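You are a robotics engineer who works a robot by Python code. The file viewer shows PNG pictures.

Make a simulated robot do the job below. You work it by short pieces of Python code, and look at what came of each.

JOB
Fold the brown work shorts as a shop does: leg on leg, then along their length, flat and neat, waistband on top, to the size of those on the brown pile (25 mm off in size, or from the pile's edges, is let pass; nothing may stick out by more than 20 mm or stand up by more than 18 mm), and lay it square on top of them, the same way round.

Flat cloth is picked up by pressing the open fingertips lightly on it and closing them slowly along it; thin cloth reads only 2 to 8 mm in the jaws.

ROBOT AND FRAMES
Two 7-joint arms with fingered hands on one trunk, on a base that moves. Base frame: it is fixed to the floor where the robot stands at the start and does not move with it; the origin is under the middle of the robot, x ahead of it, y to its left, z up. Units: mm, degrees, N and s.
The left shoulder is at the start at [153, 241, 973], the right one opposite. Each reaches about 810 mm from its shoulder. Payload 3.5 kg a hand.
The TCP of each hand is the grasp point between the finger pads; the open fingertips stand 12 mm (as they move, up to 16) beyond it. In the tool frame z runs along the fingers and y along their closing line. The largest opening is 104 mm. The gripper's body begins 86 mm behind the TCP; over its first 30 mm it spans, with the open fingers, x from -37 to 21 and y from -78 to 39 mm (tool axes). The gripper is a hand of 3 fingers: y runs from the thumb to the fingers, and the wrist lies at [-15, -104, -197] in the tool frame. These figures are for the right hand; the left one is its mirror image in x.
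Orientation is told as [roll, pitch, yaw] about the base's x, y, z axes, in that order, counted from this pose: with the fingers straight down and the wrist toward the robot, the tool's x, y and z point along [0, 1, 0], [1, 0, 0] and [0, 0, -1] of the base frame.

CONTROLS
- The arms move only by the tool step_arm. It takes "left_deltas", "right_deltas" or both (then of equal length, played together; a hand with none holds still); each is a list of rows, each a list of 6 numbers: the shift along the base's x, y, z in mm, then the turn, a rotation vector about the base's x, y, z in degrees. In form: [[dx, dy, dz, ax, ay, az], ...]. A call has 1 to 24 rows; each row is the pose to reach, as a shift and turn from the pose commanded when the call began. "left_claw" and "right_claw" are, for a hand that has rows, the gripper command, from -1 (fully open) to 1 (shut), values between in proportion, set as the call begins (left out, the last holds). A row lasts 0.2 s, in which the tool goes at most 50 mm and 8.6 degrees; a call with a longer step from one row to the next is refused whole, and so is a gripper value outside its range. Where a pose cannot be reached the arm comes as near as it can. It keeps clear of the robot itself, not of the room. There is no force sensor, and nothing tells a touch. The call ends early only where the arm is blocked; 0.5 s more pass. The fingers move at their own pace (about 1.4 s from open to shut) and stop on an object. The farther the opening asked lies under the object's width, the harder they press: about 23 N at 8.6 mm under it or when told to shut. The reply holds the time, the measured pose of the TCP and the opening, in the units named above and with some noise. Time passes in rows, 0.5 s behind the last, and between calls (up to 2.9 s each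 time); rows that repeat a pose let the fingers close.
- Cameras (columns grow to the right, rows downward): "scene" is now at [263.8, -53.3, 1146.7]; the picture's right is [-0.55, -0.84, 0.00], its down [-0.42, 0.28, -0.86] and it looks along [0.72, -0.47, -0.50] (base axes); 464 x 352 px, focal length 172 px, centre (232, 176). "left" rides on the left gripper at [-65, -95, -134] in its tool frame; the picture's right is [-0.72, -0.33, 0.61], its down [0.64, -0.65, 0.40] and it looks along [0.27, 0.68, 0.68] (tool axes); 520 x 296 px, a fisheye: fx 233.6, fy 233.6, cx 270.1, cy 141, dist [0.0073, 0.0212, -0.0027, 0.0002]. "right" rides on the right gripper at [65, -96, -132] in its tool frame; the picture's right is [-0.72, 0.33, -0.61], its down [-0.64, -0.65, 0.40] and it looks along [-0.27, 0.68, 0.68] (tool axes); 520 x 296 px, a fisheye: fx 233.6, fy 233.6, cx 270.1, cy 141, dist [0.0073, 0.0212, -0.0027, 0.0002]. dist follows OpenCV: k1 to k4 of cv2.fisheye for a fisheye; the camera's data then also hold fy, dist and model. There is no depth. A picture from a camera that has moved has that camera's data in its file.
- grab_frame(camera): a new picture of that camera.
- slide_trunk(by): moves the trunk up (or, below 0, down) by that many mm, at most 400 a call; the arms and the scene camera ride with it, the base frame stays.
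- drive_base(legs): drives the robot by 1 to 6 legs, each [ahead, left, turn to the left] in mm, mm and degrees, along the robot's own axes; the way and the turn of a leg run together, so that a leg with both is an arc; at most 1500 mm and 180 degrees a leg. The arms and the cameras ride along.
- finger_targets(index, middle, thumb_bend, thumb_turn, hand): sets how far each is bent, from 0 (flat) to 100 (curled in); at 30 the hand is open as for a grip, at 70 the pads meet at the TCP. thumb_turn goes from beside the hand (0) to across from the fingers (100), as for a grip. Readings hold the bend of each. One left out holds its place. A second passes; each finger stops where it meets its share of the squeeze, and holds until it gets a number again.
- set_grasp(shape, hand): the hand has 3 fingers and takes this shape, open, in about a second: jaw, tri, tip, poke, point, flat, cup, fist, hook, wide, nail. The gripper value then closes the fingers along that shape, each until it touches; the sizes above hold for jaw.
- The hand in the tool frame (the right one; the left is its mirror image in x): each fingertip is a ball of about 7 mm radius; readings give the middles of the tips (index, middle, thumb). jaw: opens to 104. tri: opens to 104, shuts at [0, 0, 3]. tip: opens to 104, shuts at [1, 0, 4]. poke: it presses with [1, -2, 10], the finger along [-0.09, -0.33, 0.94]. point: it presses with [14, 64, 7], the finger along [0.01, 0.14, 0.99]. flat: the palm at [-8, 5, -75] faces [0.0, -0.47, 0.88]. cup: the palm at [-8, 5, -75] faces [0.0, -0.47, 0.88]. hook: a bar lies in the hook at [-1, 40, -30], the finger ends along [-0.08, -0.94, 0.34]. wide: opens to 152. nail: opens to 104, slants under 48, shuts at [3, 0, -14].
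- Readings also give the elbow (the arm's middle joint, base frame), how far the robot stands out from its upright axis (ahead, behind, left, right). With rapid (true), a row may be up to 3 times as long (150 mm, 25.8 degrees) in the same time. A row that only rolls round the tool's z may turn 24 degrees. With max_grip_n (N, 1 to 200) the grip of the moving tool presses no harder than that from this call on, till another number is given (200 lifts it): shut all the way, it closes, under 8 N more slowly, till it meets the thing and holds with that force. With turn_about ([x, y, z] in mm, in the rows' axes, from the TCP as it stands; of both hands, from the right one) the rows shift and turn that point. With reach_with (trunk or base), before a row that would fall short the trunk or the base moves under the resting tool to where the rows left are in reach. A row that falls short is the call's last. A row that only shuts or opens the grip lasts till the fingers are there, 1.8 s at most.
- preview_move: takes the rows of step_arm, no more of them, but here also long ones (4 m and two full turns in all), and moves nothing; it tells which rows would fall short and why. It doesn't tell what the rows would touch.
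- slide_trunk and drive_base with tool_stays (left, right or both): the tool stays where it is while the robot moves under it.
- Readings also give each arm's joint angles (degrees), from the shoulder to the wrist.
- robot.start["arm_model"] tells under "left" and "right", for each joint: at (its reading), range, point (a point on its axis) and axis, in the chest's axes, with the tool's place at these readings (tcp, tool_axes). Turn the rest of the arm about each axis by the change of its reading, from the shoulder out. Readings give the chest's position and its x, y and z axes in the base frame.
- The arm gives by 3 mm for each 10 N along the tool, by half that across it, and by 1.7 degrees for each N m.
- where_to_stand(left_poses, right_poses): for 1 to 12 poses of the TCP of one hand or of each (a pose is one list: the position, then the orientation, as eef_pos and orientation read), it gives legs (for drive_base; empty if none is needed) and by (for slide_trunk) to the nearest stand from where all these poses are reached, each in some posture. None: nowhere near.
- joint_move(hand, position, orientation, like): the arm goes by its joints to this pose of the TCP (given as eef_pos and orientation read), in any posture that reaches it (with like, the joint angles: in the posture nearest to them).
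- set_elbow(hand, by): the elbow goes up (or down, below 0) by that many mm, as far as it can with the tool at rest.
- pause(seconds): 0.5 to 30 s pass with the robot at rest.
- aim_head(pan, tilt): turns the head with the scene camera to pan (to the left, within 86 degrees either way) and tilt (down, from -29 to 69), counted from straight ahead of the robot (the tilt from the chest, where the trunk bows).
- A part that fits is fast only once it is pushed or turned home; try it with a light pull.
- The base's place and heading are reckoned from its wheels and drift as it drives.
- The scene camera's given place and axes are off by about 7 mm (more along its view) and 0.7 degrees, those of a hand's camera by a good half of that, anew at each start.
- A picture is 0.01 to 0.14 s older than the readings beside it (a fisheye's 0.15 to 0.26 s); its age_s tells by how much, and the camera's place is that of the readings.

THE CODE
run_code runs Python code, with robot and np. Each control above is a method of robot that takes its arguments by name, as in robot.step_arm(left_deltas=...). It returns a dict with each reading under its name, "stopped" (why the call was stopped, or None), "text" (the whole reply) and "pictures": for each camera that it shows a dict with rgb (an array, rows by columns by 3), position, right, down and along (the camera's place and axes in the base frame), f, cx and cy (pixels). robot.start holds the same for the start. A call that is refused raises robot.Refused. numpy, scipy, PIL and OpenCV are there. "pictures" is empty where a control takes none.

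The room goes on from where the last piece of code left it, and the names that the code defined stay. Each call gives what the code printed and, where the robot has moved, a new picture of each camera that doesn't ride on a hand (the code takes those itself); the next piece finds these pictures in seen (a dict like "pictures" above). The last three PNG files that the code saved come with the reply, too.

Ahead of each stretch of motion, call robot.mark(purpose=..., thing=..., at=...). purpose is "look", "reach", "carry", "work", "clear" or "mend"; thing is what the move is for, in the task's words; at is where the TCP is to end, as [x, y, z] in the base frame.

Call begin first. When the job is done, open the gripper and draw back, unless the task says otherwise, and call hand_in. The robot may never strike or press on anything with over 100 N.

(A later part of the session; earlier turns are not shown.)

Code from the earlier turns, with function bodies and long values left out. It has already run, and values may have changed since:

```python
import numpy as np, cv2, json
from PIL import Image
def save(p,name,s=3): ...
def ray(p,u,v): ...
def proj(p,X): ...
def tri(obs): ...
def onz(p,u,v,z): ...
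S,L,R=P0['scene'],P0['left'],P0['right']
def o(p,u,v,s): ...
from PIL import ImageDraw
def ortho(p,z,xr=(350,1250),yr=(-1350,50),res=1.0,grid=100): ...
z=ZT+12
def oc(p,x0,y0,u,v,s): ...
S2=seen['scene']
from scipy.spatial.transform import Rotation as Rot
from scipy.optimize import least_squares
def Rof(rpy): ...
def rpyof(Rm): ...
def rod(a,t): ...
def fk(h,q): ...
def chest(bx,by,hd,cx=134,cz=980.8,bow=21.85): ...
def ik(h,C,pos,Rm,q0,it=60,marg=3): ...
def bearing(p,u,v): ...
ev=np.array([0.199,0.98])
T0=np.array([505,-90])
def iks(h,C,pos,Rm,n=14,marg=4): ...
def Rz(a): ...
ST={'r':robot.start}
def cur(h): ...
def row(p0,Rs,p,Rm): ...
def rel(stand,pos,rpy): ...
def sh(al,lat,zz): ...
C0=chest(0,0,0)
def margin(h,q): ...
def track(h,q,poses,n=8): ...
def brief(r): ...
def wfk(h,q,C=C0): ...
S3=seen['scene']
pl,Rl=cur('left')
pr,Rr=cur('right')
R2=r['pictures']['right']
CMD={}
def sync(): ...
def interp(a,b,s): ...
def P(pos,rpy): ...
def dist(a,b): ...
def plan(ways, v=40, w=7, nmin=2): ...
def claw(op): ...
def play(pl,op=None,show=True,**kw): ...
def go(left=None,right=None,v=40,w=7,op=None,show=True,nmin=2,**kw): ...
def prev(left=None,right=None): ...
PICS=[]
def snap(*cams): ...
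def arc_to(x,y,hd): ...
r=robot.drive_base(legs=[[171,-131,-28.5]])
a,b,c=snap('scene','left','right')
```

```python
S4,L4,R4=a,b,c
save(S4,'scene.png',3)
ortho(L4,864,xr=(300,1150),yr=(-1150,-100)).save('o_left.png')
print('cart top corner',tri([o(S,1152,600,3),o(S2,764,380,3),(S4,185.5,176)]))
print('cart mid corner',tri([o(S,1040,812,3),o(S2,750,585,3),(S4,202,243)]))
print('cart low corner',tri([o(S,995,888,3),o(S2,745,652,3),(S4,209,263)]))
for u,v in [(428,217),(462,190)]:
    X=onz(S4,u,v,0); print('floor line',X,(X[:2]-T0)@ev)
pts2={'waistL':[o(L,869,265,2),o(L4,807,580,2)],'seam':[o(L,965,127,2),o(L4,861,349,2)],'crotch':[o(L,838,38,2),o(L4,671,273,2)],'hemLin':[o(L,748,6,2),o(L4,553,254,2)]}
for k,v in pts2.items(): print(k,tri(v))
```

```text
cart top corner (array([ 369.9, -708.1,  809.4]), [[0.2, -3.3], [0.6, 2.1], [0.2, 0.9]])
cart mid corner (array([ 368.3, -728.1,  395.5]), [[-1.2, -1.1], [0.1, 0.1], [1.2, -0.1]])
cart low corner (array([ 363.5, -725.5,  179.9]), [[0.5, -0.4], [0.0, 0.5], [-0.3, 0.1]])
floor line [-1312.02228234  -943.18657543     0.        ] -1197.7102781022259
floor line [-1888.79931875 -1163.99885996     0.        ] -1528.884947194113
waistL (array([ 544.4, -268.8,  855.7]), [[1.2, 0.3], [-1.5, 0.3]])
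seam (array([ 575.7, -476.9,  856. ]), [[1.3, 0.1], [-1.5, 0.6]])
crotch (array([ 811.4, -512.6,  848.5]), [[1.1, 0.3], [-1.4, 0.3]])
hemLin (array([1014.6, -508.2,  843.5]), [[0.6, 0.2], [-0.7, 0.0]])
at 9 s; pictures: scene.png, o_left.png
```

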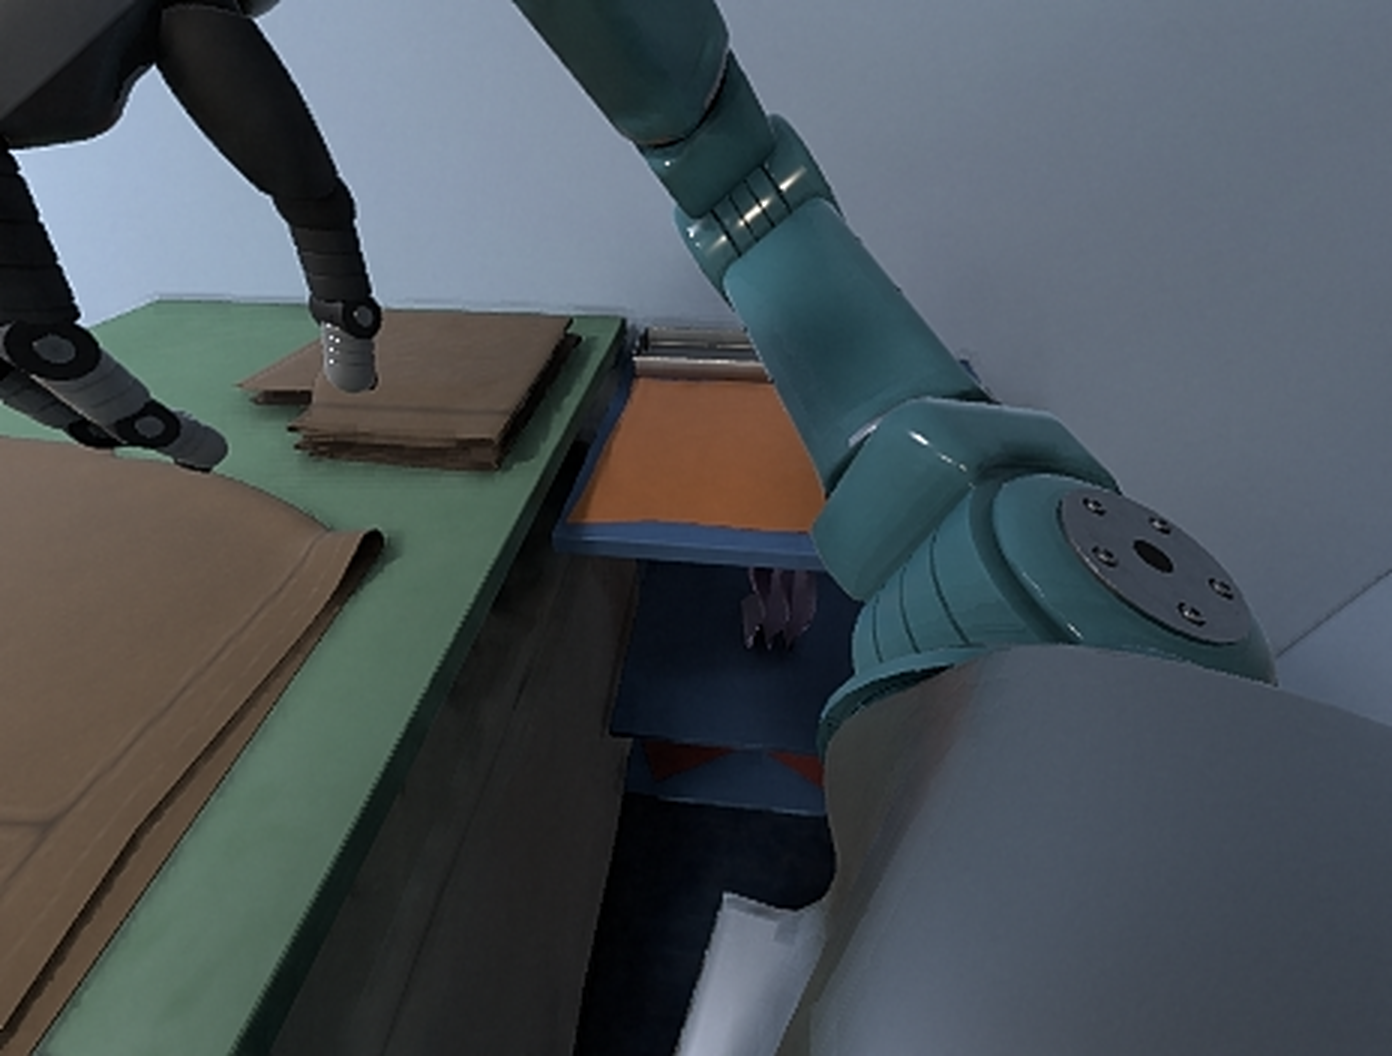

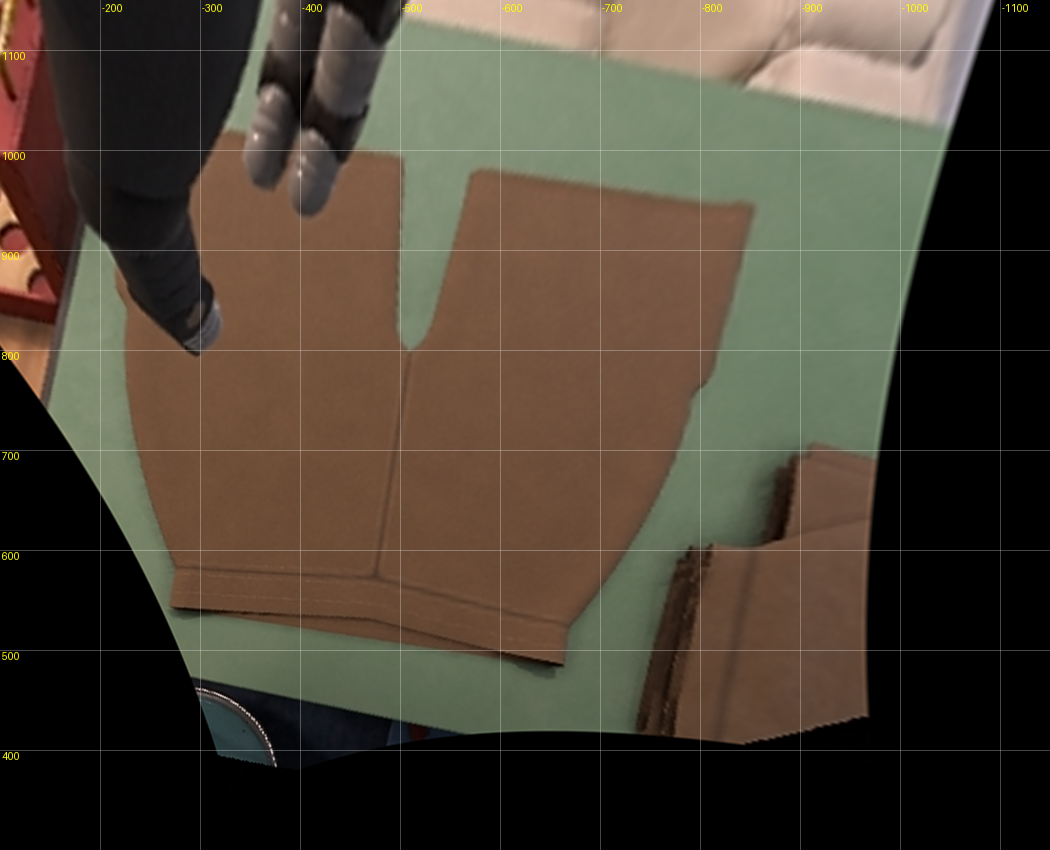

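```python
leg=arc_to(168,-390,-56); print(leg)
r=robot.drive_base(legs=[leg]); brief(r); sync()
S5a,L5,R5=snap('scene','left','right'); save(L5,'left.png',2)
ortho(L5,895,xr=(300,1100),yr=(-1250,-450),res=0.7).save('o_left.png')
r=robot.aim_head(pan=15,tilt=42); ST['r']=r
S5,=snap('scene'); save(S5,'scene.png',3)
```

```text
[171.62517655597134, -140.31006024502327, -27.4]
stopped None | clock 10.7 | left_eef_pos [530.0, -784.8, 1169.8] | left_orientation [0.1, -0.1, -61.2] | left_opening 37.8 | left_joint angles [156.6, 17.8, -72.5, 73.6, 93.5, -108.6, 53.7] | left_elbow [622.0, -514.0, 1187.0] | right_eef_pos [243.9, -843.8, 1039.7] | right_orientation [-0.3, 0.2, 23.8] | right_opening 39.3 | right_joint angles [127.6, 55.4, -52.2, 111.0, 128.5, -94.8, -6.3] | right_elbow [-43.0, -929.0, 1042.0] | robot x, y, heading [170.7, -387.9, -56.1] | chest position [242.9, -500.9, 980.5] |
at 13 s; pictures: scene, left.png, o_left.png, scene.png
```

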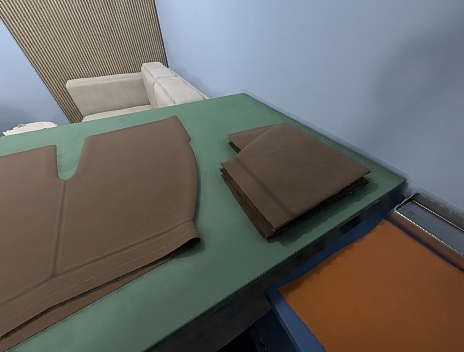

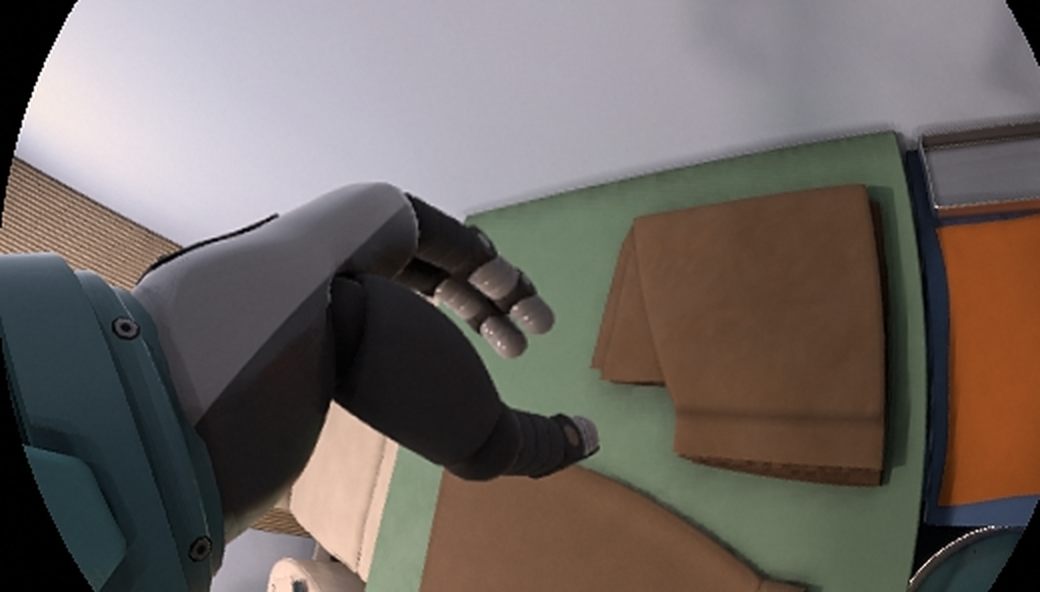

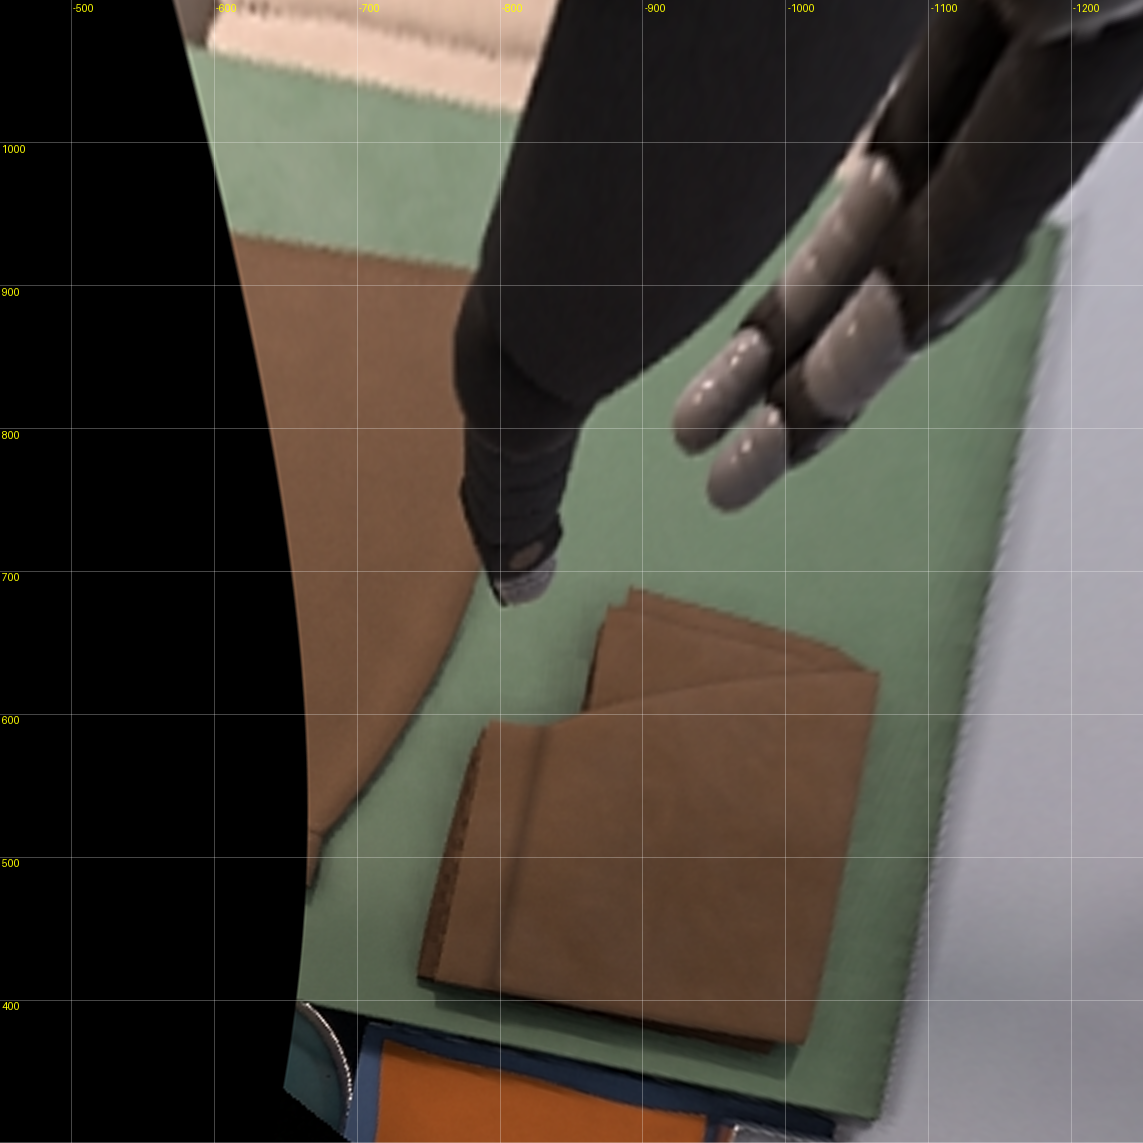

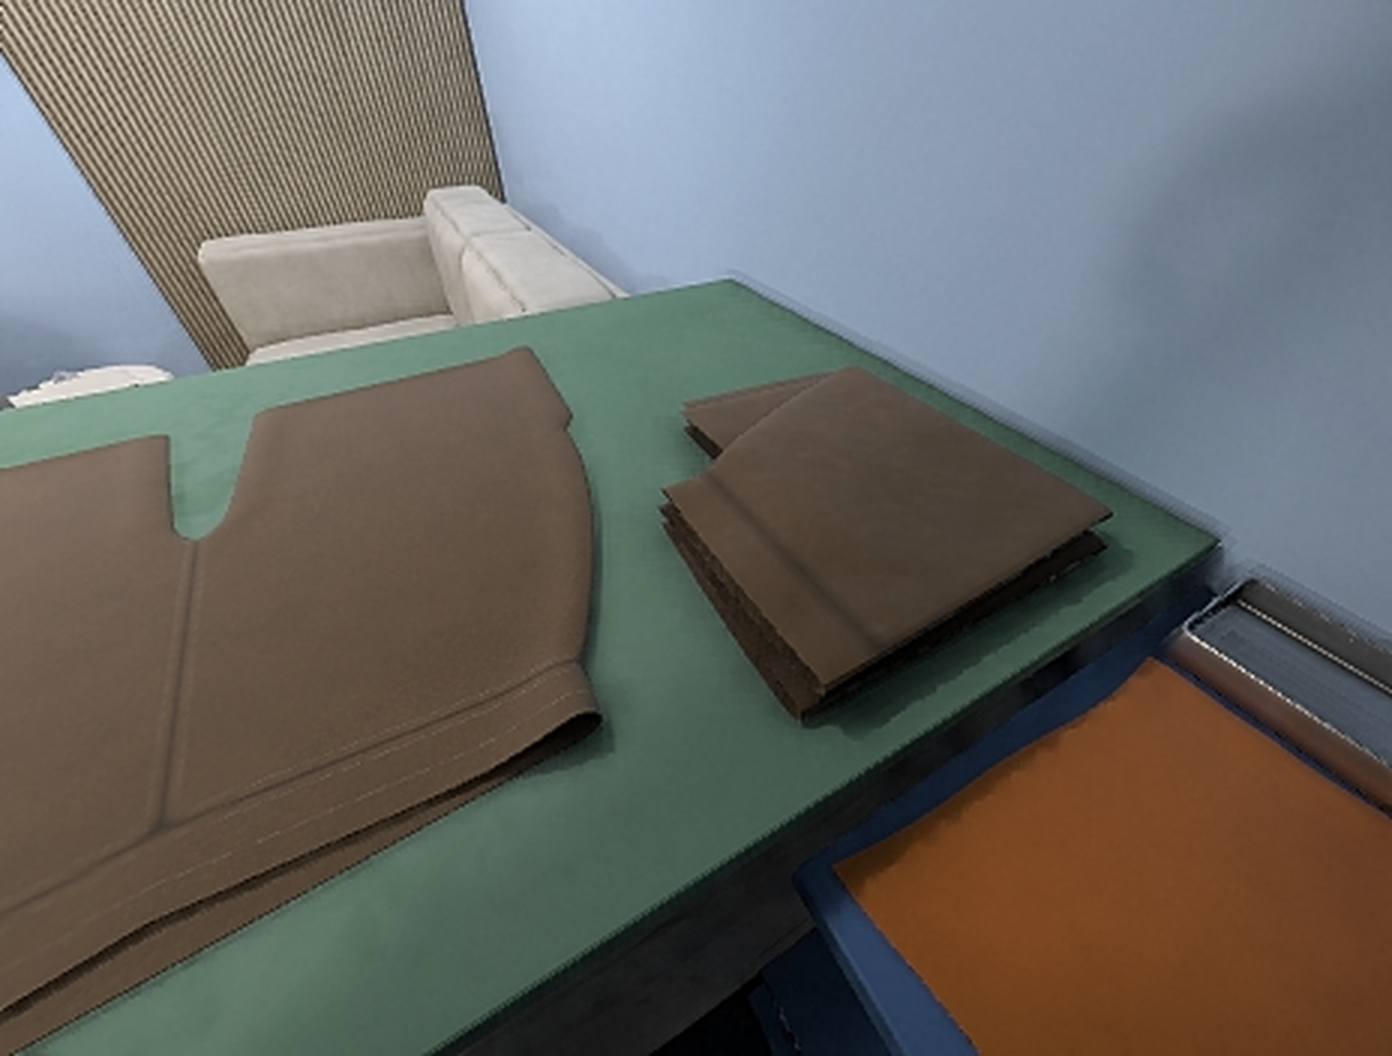

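```python
Lpre=P([918,-818,950],[12,-5,-80]); Rpre=P([508,-640,950],[0,0,72])
prev([Lpre,P([920,-822,870],[8,0,-80])],[Rpre,P([508,-640,870],[0,0,72])])
robot.mark(purpose="reach",thing="the right hem corner and right waist corner of the shorts",at=[918,-818,950])
r=go([P([740,-800,1080],[8,-5,-70]),Lpre],[P([400,-730,1010],[0,0,50]),Rpre])
S6,L6,R6=snap('scene','left','right'); save(S6,'scene.png',3); save(L6,'left.png',2); save(R6,'right.png',2)
```

```text
every row is in reach
left fingertips at the last pose, as now bent (base frame): [[919.0, -849.0, 865.0], [936.0, -846.0, 868.0], [916.0, -794.0, 867.0]]
right fingertips at the last pose, as now bent (base frame): [[511.0, -612.0, 866.0], [527.0, -618.0, 866.0], [500.0, -666.0, 867.0]]
stopped None | clock 15.7 | left_eef_pos [917.7, -817.9, 950.2] | left_orientation [12.1, -5.1, -80.1] | left_opening 37.8 | left_joint angles [124.1, 40.9, -75.6, 49.3, 83.6, -69.4, -19.5] | left_elbow [733.0, -483.0, 1031.0] | right_eef_pos [507.4, -639.7, 950.1] | right_orientation [0.1, 0.2, 72.0] | right_opening 39.3 | right_joint angles [125.1, -4.5, -71.0, 80.8, 123.3, -80.0, -36.8] | right_elbow [256.0, -862.0, 1050.0] | robot x, y, heading [170.7, -388.4, -56.1] | chest position [242.8, -501.3, 980.1] | 
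  >> ["left joints allow a turn about the tool's z of: [10.0, -100.0]", "right joints allow a turn about the tool's z of: [110.0, -50.0]"]
at 16 s; pictures: scene, scene.png, left.png, right.png
```

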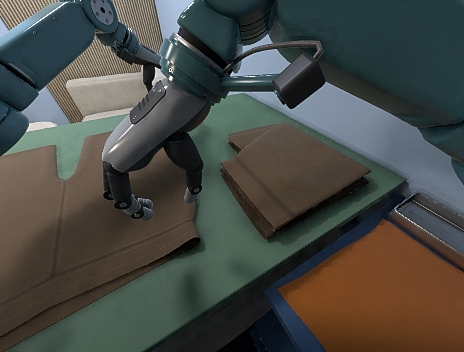

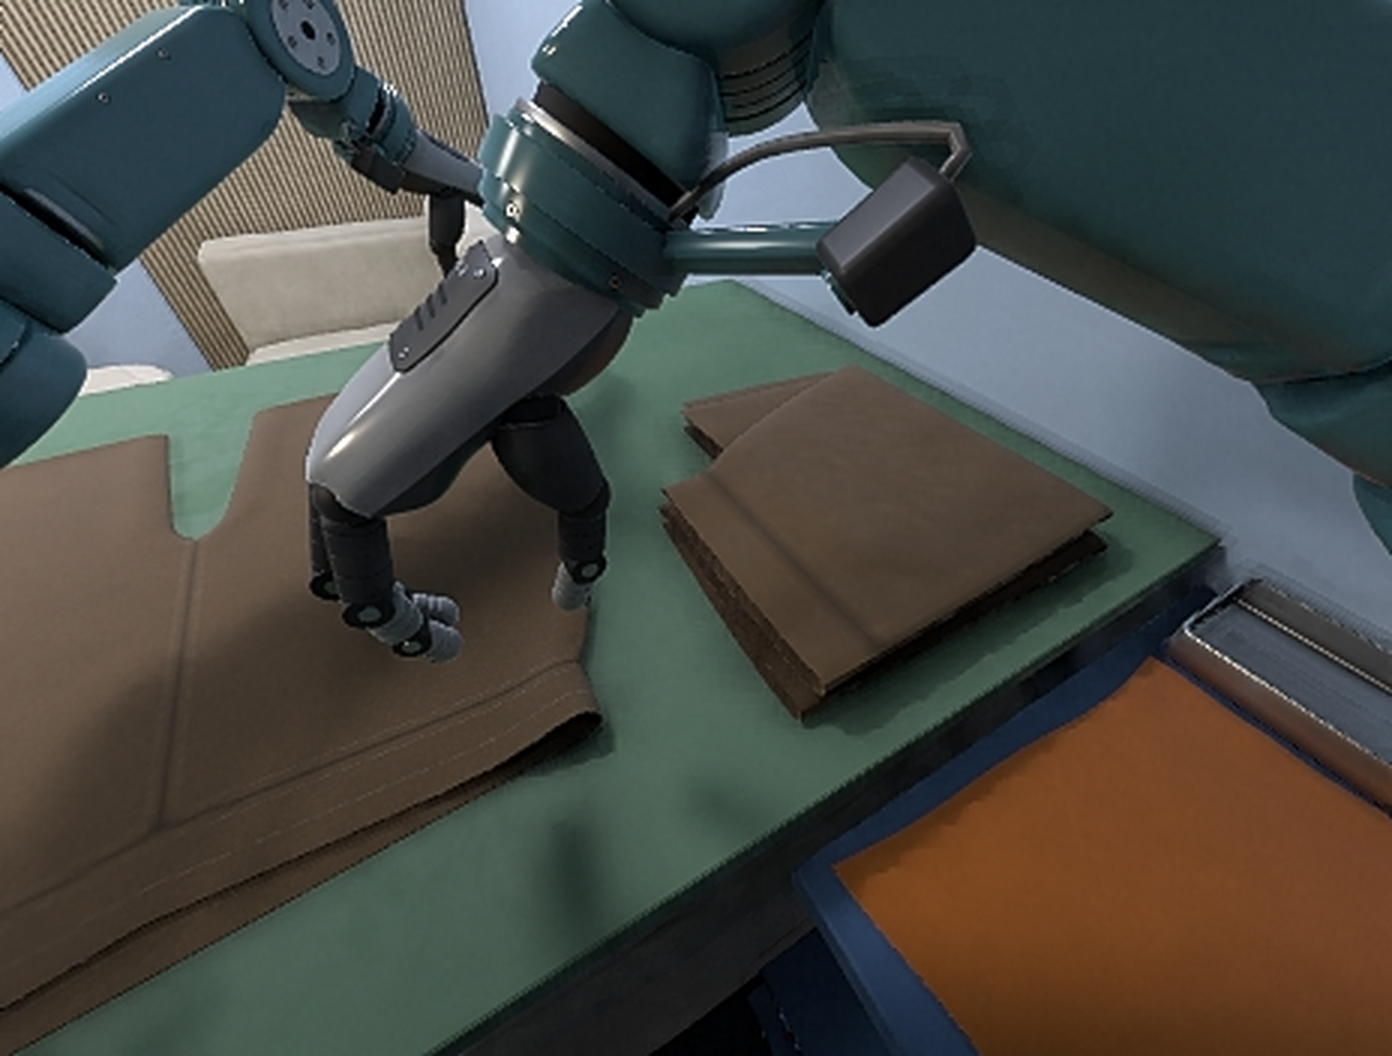

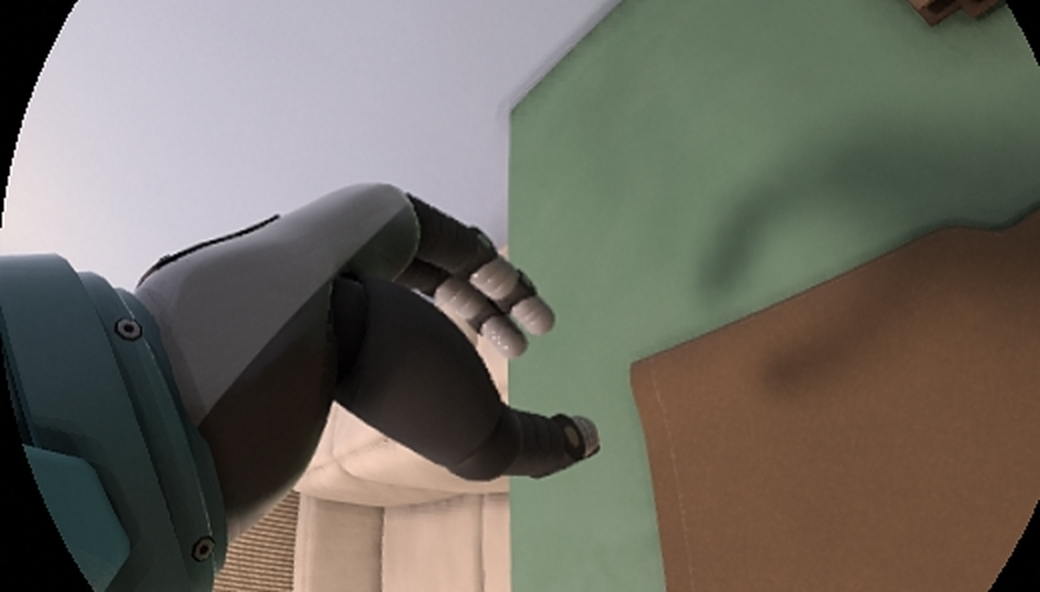

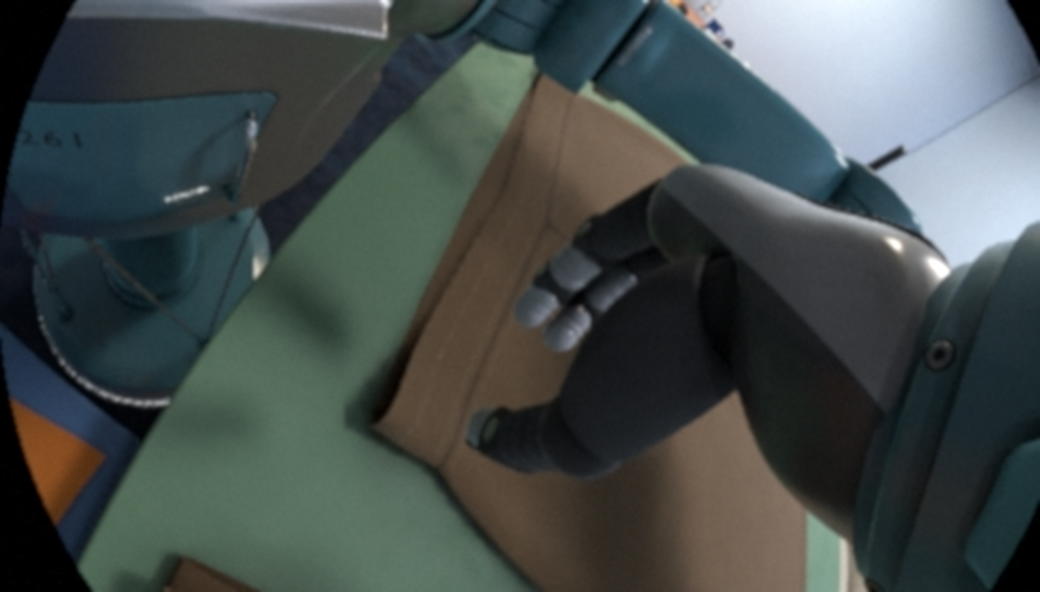

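```python
V={ # name:(picture,camera,stop,scale,points)
'S':(S,'scene',0,3,dict(tNL=(543,748),tFL=(492,415),tFR=(952,366),tNR=(1367,490),hemLout=(511,440),hemLin=(683,419),hemRin=(722,412),hemRout=(853,392),crotch=(762,455),seam=(871,531),waistL=(731,612),waistR=(1046,513),pWN=(1162,509),pFN=(1296,466),pFF=(1087,405))),
'S2':(S2,'scene',0,3,dict(tNL=(165,778),tFR=(567,215),tNR=(868,266),hemLin=(262,332),hemRin=(319,313),hemRout=(472,260),crotch=(382,353),seam=(519,400),waistL=(386,527),waistR=(669,340),pWN=(748,310),pFN=(826,256),pFF=(682,235))),
'S4':(S4,'scene',1,3,dict(tFR=(157,299),tNR=(625,317),seam=(48,825),waistR=(382,538),pWN=(497,440),pFN=(571,317),pWF=(288,428),wbR=(333,531))),
'S5':(S5,'scene',2,3,dict(tFR=(730,278),tNR=(1220,541),hemLin=(168,435),hemRin=(257,411),hemRout=(527,347),crotch=(196,541),seam=(159,827),waistR=(601,718),wbR=(581,661),pWN=(822,683),pFN=(1112,515),pFF=(856,366),pWF=(664,490))),
'L':(L,'left',0,2,dict(tNL=(755,402),tFL=(585,67),hemLout=(617,97),hemLin=(748,6),waistL=(869,265),seam=(965,127),crotch=(838,38))),
'L4':(L4,'left',1,2,dict(hemLin=(553,254),hemRin=(580,211),hemRout=(662,66),crotch=(671,273),seam=(861,349),waistL=(807,580),waistR=(979,187),wbR=(941,180))),
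'L5':(L5,'left',2,2,dict(tNR=(895,130),tFR=(467,215),pFN=(863,184),pFF=(636,218),pWF=(676,453),pWN=(882,471))),
'L6':(L6,'left',2,2,dict(tFR=(511,112),hemRout=(631,363))),
'R':(R,'right',0,2,dict(tNL=(170,148),tFL=(515,40),hemLout=(480,55),hemLin=(583,174),waistL=(304,236),seam=(467,342))),
'R2':(R2,'right',0,2,dict(tNL=(424,180),waistL=(470,356),crotch=(699,563),hemLin=(767,520))),
'R4':(R4,'right',1,2,dict(tNL=(438,44),waistL=(477,154),seam=(535,348),waistR=(495,582))),
'R6':(R6,'right',2,2,dict(waistR=(376,427),wbR=(438,467),seam=(549,224),pWN=(180,556))),
}
def corr(p,m,bo=None):
    q=dict(p); A=np.array([p['right'],p['down'],p['along']]).T
    U,_,Vt=np.linalg.svd(A);A=U@Vt
    pos=p['position']+A@m[3:6]; A=A@Rot.from_rotvec(np.radians(m[:3])).as_matrix()
    if bo is not None:
        Rb=Rz(bo[2]); c=np.array([150,-250,0]); pos=Rb@(pos-c)+c+[bo[0],bo[1],0]; A=Rb@A
    q['position']=pos;q['right'],q['down'],q['along']=A.T; return q
def BA(V,ref,verbose=True):
    names=sorted({k for v in V.values() for k in v[4]}); cams=['scene','left','right']; stops=sorted({v[2] for v in V.values()}-{ref})
    X0=[]
    for n in names:
        ob=[o(v[0],*v[4][n],v[3]) for v in V.values() if n in v[4]]
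        X0.append(tri(ob)[0] if len(ob)>1 else onz(*ob[0],865))
    ns=len(stops)
    def unpack(x): return {c:x[6*i:6*i+6] for i,c in enumerate(cams)},{s:x[18+3*i:21+3*i] for i,s in enumerate(stops)},dict(zip(names,x[18+3*ns:].reshape(-1,3)))
    def res(x,det=False):
        M,Bo,X=unpack(x);out=[];D={}
        for k,(p,c,s,sc,pt) in V.items():
            q=corr(p,M[c],Bo.get(s)); ks=list(pt)
            e=proj(q,np.array([X[n] for n in ks]))-((np.array([pt[n] for n in ks])+.5)/sc-.5)
            out.append(e.ravel()/0.6); D[k]=dict(zip(ks,e.round(1).tolist()))
        if det: return D
        for c in cams: out.append(M[c]/(np.array([.5]*3+[5,5,7]) if c=='scene' else np.array([.3]*3+[3,3,4])))
        for s in stops: out.append(Bo[s]/[6,6,.5])
        tz=np.array([X[n][2] for n in names if n[0]=='t']); out.append((tz-tz.mean())/0.3)
        return np.concatenate(out)
    so=least_squares(res,np.r_[np.zeros(18+3*ns),np.ravel(X0)],loss='soft_l1')
    M,Bo,X=unpack(so.x); cov=np.linalg.inv(so.jac.T@so.jac); sd=unpack(np.sqrt(np.diag(cov)))[2]
    if verbose:
        for c in cams: print(c,M[c].round(2))
        print({s:b.round(2) for s,b in Bo.items()})
        for n in names: print(n,X[n].round(1),sd[n].round(1))
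        for k,d in res(so.x,True).items(): print(k,{n:e for n,e in d.items() if max(map(abs,e))>0.9})
    return M,Bo,X
M,Bo,X=BA(V,2)
```

```text
scene [-0.53 -0.26 -0.3  -0.17 -6.84 11.75]
left [ 0.02 -0.01  0.02  2.28  1.98 -3.76]
right [ 0.11 -0.04 -0.2   1.13  4.11  1.65]
{0: array([ 0.18, -3.4 , -0.48]), 1: array([ 1.38, -1.09, -0.17])}
crotch [ 794.8 -511.2  863. ] [2.5 1.4 3.4]
hemLin [ 990.3 -506.6  860.4] [3.5 1.9 3.5]
hemLout [1027.5 -230.8  870. ] [7.7 2.6 5.1]
hemRin [ 975.3 -577.4  863.5] [3.7 2.1 3.7]
hemRout [ 935.2 -851.3  867.3] [3.  2.8 4.3]
pFF [  627.5 -1069.4   885.2] [2.5 3.9 4.1]
pFN [  365.2 -1015.    886.1] [1.4 2.9 4. ]
pWF [ 593.3 -789.1  885.3] [1.9 1.8 3.8]
pWN [ 411.1 -742.4  888.8] [1.1 3.6 4.1]
seam [ 569.4 -477.1  864.3] [1.4 1.1 3.1]
tFL [1195.1 -242.7  858.4] [6.2 3.6 3.2]
tFR [  987.2 -1236.2   858.3] [2.9 4.  3.2]
tNL [509.2 -98.6 858.4] [2.7 1.9 3.2]
tNR [  302.4 -1088.6   858.4] [1.6 3.  3.2]
waistL [ 538.8 -273.2  866.8] [2.  1.6 3.2]
waistR [ 480.7 -660.8  869. ] [1.2 1.2 3.4]
wbR [ 519.4 -669.9  863.3] [1.3 1.1 3.6]
S {'tFR': [-1.1, -0.4], 'pWN': [-0.3, -1.3]}
S2 {'tFR': [1.3, 0.0], 'waistL': [-0.1, 1.2], 'waistR': [1.1, 0.3], 'pFF': [2.5, -0.2]}
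S4 {'waistR': [-0.2, -2.2], 'pWN': [-1.5, 0.3]}
S5 {'waistR': [1.3, -1.3], 'pWN': [-2.6, 3.4], 'pFN': [0.2, -1.3]}
L {'tNL': [1.3, 0.2]}
L4 {}
L5 {'pWN': [0.1, 4.5]}
L6 {}
R {}
R2 {'hemLin': [-0.3, -1.0]}
R4 {'seam': [0.1, -1.3], 'waistR': [-1.4, -0.4]}
R6 {'pWN': [-1.0, 3.1]}
at 16 s; pictures: none, as the robot has not moved
```

```python
def tips(h,r=None):
    r=r or ST['r']; p=np.array(r[h+'_eef_pos']);Rm=Rof(r[h+'_orientation']); return p+np.array(r[h+'_fingertips'])@Rm.T
def crop(p,box,s,marks=(),circ=()):
    im=Image.fromarray(p['rgb']).crop(box); im=im.resize((im.width*s,im.height*s),Image.BICUBIC); d=ImageDraw.Draw(im)
    for uv,col in marks:
        x=(uv[0]+.5-box[0])*s;y=(uv[1]+.5-box[1])*s; d.line([(x-5,y),(x+5,y)],fill=col);d.line([(x,y-5),(x,y+5)],fill=col)
    for uv,rad,col in circ:
        x=(uv[0]+.5-box[0])*s;y=(uv[1]+.5-box[1])*s; d.ellipse([x-rad*s,y-rad*s,x+rad*s,y+rad*s],outline=col)
    return im
print(ST['r']['left_fingertips'],ST['r']['right_fingertips'])
ims=[]
for p,c,h,box,s in [(L6,'left','left',(235,130,315,235),7),(R6,'right','right',(222,130,302,235),7),(S6,'scene','right',(125,150,205,255),7)]:
    T=tips(h); cs=[]
    for q,col in ((p,'red'),(corr(p,M[c]),'lime')):
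        for t in T: cs.append((proj(q,t),7*p['f']/np.linalg.norm(t-q['position']),col))
    ims.append(crop(p,box,s,circ=cs))
W=Image.new('RGB',(sum(i.width for i in ims),ims[0].height)); x=0
for i in ims: W.paste(i,(x,0)); x+=i.width
W.save('a.png')
```

```text
[[-5.7, 26.7, 4.2], [10.9, 26.9, 4.3], [-0.6, -28.1, 2.7]] [[5.8, 26.7, 3.8], [-10.7, 27.0, 3.8], [0.3, -26.9, 3.1]]
at 16 s; pictures: a.png
```

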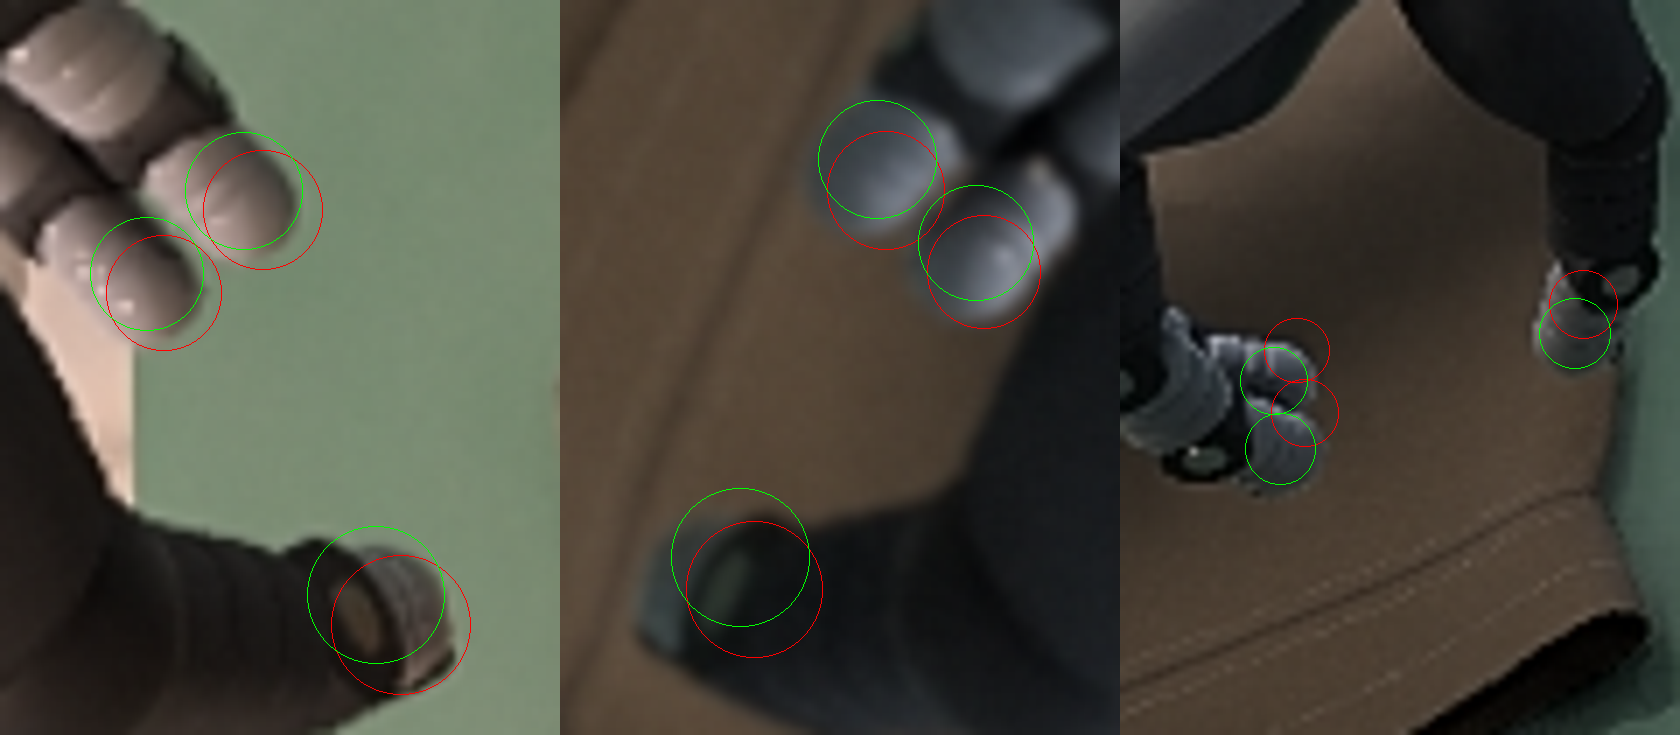

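```python
KN=[]
for p,c,h,box,uvs in [(L6,'left','left',(235,130),[(248,203),(150,287),(392,622)]),(R6,'right','right',(222,130),[(302,183),(408,268),(143,590)]),(S6,'scene','right',(125,150),[(170,455),(165,377),(451,338)])]:
    for t,uv in zip(tips(h),uvs): KN.append((p,c,t,np.array(box)+(np.array(uv)+.5)/7-.5))
def BA(V,ref,verbose=True,zt=None):
    names=sorted({k for v in V.values() for k in v[4]}); cams=['scene','left','right']; stops=sorted({v[2] for v in V.values()}-{ref})
    X0=[]
    for n in names:
        ob=[o(v[0],*v[4][n],v[3]) for v in V.values() if n in v[4]]
        X0.append(tri(ob)[0] if len(ob)>1 else onz(*ob[0],865))
    ns=len(stops)
    def unpack(x): return {c:x[6*i:6*i+6] for i,c in enumerate(cams)},{s:x[18+3*i:21+3*i] for i,s in enumerate(stops)},dict(zip(names,x[18+3*ns:].reshape(-1,3)))
    def res(x,det=False):
        M,Bo,X=unpack(x);out=[];D={}
        for k,(p,c,s,sc,pt) in V.items():
            q=corr(p,M[c],Bo.get(s)); ks=list(pt)
            e=proj(q,np.array([X[n] for n in ks]))-((np.array([pt[n] for n in ks])+.5)/sc-.5)
            out.append(e.ravel()/0.6); D[k]=dict(zip(ks,e.round(1).tolist()))
        kn=[proj(corr(p,M[c]),t)-uv for p,c,t,uv in KN]
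        if det: D['kn']={i:e.round(1).tolist() for i,e in enumerate(kn)}; return D
        out.append(np.ravel(kn)/1.2)
        for c in cams: out.append(M[c]/(np.array([.5]*3+[5,5,7]) if c=='scene' else np.array([.3]*3+[3,3,4])))
        for s in stops: out.append(Bo[s]/[6,6,.5])
        tz=np.array([X[n][2] for n in names if n[0]=='t']); out.append((tz-(tz.mean() if zt is None else zt))/0.3)
        return np.concatenate(out)
    so=least_squares(res,np.r_[np.zeros(18+3*ns),np.ravel(X0)],loss='soft_l1')
    M,Bo,X=unpack(so.x); cov=np.linalg.inv(so.jac.T@so.jac); sd=unpack(np.sqrt(np.diag(cov)))[2]
    if verbose:
        for c in cams: print(c,M[c].round(2))
        print({s:b.round(2) for s,b in Bo.items()})
        for n in names: print(n,X[n].round(1),sd[n].round(1))
        for k,d in res(so.x,True).items(): print(k,{n:e for n,e in d.items() if max(map(abs,e))>0.9})
    return M,Bo,X
for k in ('L5','R6'): V[k][4].pop('pWN')
M,Bo,X=BA(V,2)
def cc(p,stop=None): return corr(p,M[p['cam']],Bo.get(stop))
ortho(cc(L6),864,xr=(800,1000),yr=(-950,-700),res=0.3,grid=20).save('a.png')
ortho(cc(R6),864,xr=(420,620),yr=(-780,-530),res=0.3,grid=20).save('b.png')
```

```text
scene [-0.63 -0.26 -0.3  -0.35 -9.07 10.13]
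left [-0.04  0.06  0.08  1.23  0.15 -3.43]
right [-0.09 -0.16 -0.17  3.16  1.09  3.95]
{0: array([ 0.39, -4.81, -0.47]), 1: array([ 1.27, -1.16, -0.18])}
crotch [ 793.9 -510.9  865.5] [2.2 1.1 2. ]
hemLin [ 988.  -506.6  862.7] [3.3 1.5 2.3]
hemLout [1030.1 -232.8  869.2] [7.7 2.2 4.5]
hemRin [ 973.4 -577.2  865.8] [3.6 1.7 2.5]
hemRout [ 934.8 -852.4  868.5] [2.6 2.5 3.3]
pFF [  627.1 -1069.5   886.8] [2.3 3.6 3.1]
pFN [  365.2 -1015.3   887.8] [1.3 2.7 2.8]
pWF [ 593.5 -789.8  886.9] [1.8 1.5 2.5]
pWN [ 413.1 -753.5  884.9] [1.4 2.6 2.8]
seam [ 569.2 -477.1  867.2] [1.1 0.9 1.6]
tFL [1193.2 -244.5  859.6] [5.8 2.9 1.9]
tFR [  986.2 -1235.5   859.6] [2.5 3.9 1.8]
tNL [510.7 -99.8 859.6] [2.3 1.7 1.8]
tNR [  302.2 -1089.5   859.6] [1.4 2.6 1.8]
waistL [ 539.3 -274.2  869.3] [1.7 1.4 1.9]
waistR [ 480.6 -658.7  872.8] [0.9 0.8 1.9]
wbR [ 518.4 -668.1  867.7] [1.2 0.8 2.1]
S {'tNL': [-0.9, -1.1], 'tFR': [-1.1, -0.5]}
S2 {'tFR': [1.3, -0.0], 'tNR': [1.0, 0.7], 'hemRout': [1.0, -0.3], 'waistL': [-0.2, 1.2], 'pFF': [2.6, -0.2]}
S4 {'waistR': [-0.8, -2.1]}
S5 {'waistR': [0.2, -1.0], 'pFN': [0.2, -1.2]}
L {}
L4 {}
L5 {}
L6 {}
R {'tNL': [-1.0, 0.6]}
R2 {}
R4 {'waistR': [-1.2, -0.0]}
R6 {}
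kn {2: [-1.1, -1.6], 5: [2.6, -0.5], 7: [-0.8, 1.7], 8: [1.0, 0.5]}
at 16 s; pictures: a.png, b.png
```

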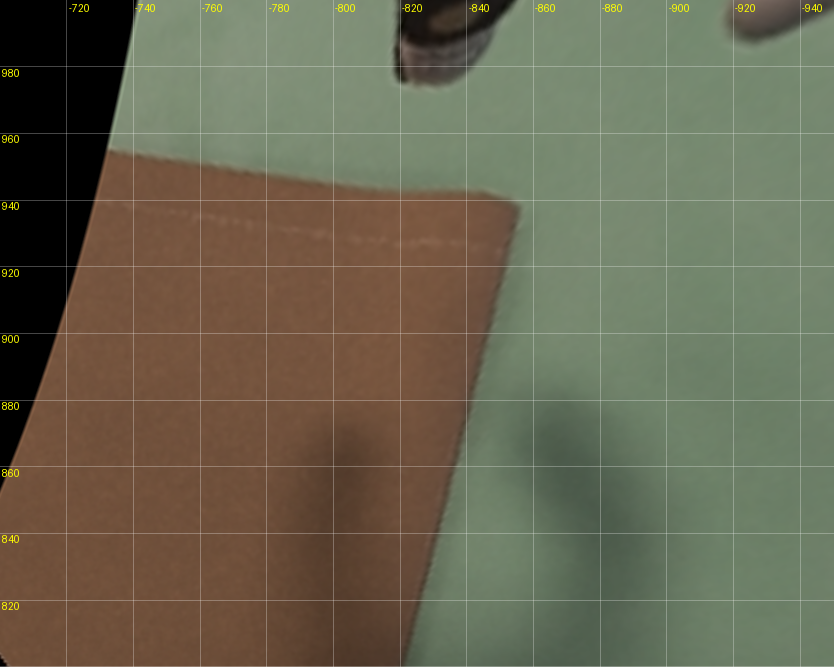

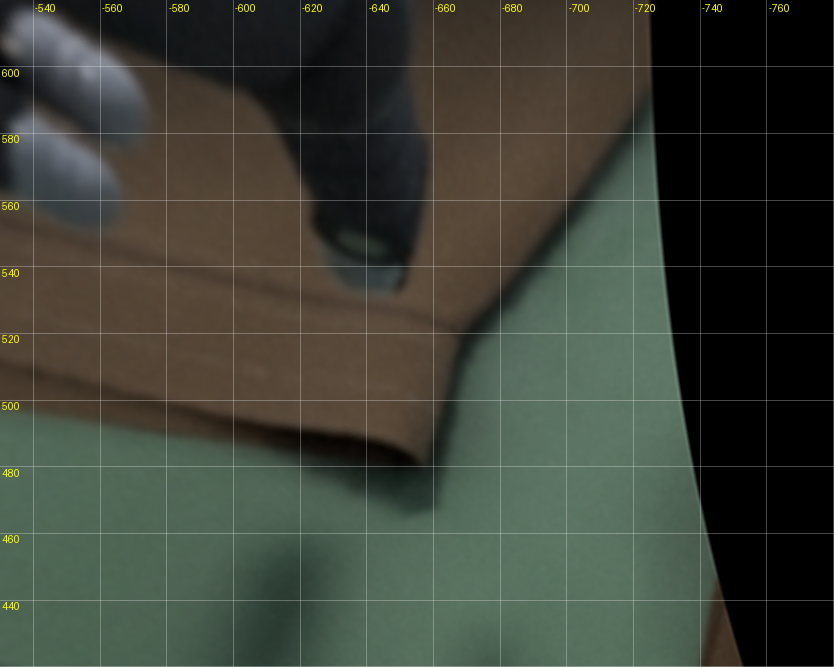

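```python
ZT=859.6; ax0=np.array([510,-466.7]); aang=-9.0
def st(hs=('left','right')):
    r=ST['r']
    for h in hs:
        p,Rm=cur(h); print(h,'err',(p-CMD[h][0]).round(1),np.degrees(Rot.from_matrix(Rm@CMD[h][1].T).as_rotvec()).round(1),'pos',p,'op',r[h+'_opening'],'bend',r[h+'_bend'],'tipz',(tips(h)[:,2]-7).round(1),'elb',r[h+'_elbow'])
Lg=lambda zz,d=0:P([906-0.07*d,-831+d,zz],[7,0,-86]); Rg=lambda zz,d=0:P([506+0.2*d,-649+d,zz],[0,-3,76])
prev([Lg(877),Lg(868)],[Rg(877),Rg(868)])
go([Lg(900),Lg(878)],[Rg(900),Rg(878)],v=25,show=False); st()
go(Lg(872),Rg(872),show=False); st()
a,b,c=snap('scene','left','right'); save(a,'scene.png',3); save(b,'left.png',2); save(c,'right.png',2)
```

```text
every row is in reach
left fingertips at the last pose, as now bent (base frame): [[902.0, -858.0, 863.0], [919.0, -857.0, 865.0], [904.0, -803.0, 865.0]]
right fingertips at the last pose, as now bent (base frame): [[507.0, -621.0, 865.0], [523.0, -625.0, 865.0], [499.0, -675.0, 864.0]]
left err [ 0.5  0.1 -0.2] [0.1 0.1 0. ] pos [ 906.5 -830.9  877.8] op 37.8 bend [55.0, 54.0, 56.0, 100.0] tipz [865.9 867.8 868.1] elb [724.0, -514.0, 1007.0]
right err [ 0.1 -0.5 -0.1] [-0.2 -0.  -0.1] pos [ 506.1 -649.5  877.9] op 39.3 bend [55.0, 55.0, 55.0, 100.0] tipz [868.4 868.4 866.5] elb [244.0, -882.0, 1020.0]
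left err [0.1 0.1 1. ] [0.1 0.1 0. ] pos [ 906.1 -830.9  873. ] op 38.1 bend [55.0, 54.0, 56.0, 100.0] tipz [861.1 863.  863.3] elb [725.0, -512.0, 1003.0]
right err [-0.1 -0.3  1.2] [-0.2 -0.  -0.1] pos [ 505.9 -649.3  873.2] op 39.4 bend [55.0, 55.0, 55.0, 100.0] tipz [863.7 863.7 861.8] elb [244.0, -882.0, 1017.0]
at 19 s; pictures: scene, scene.png, left.png, right.png
```

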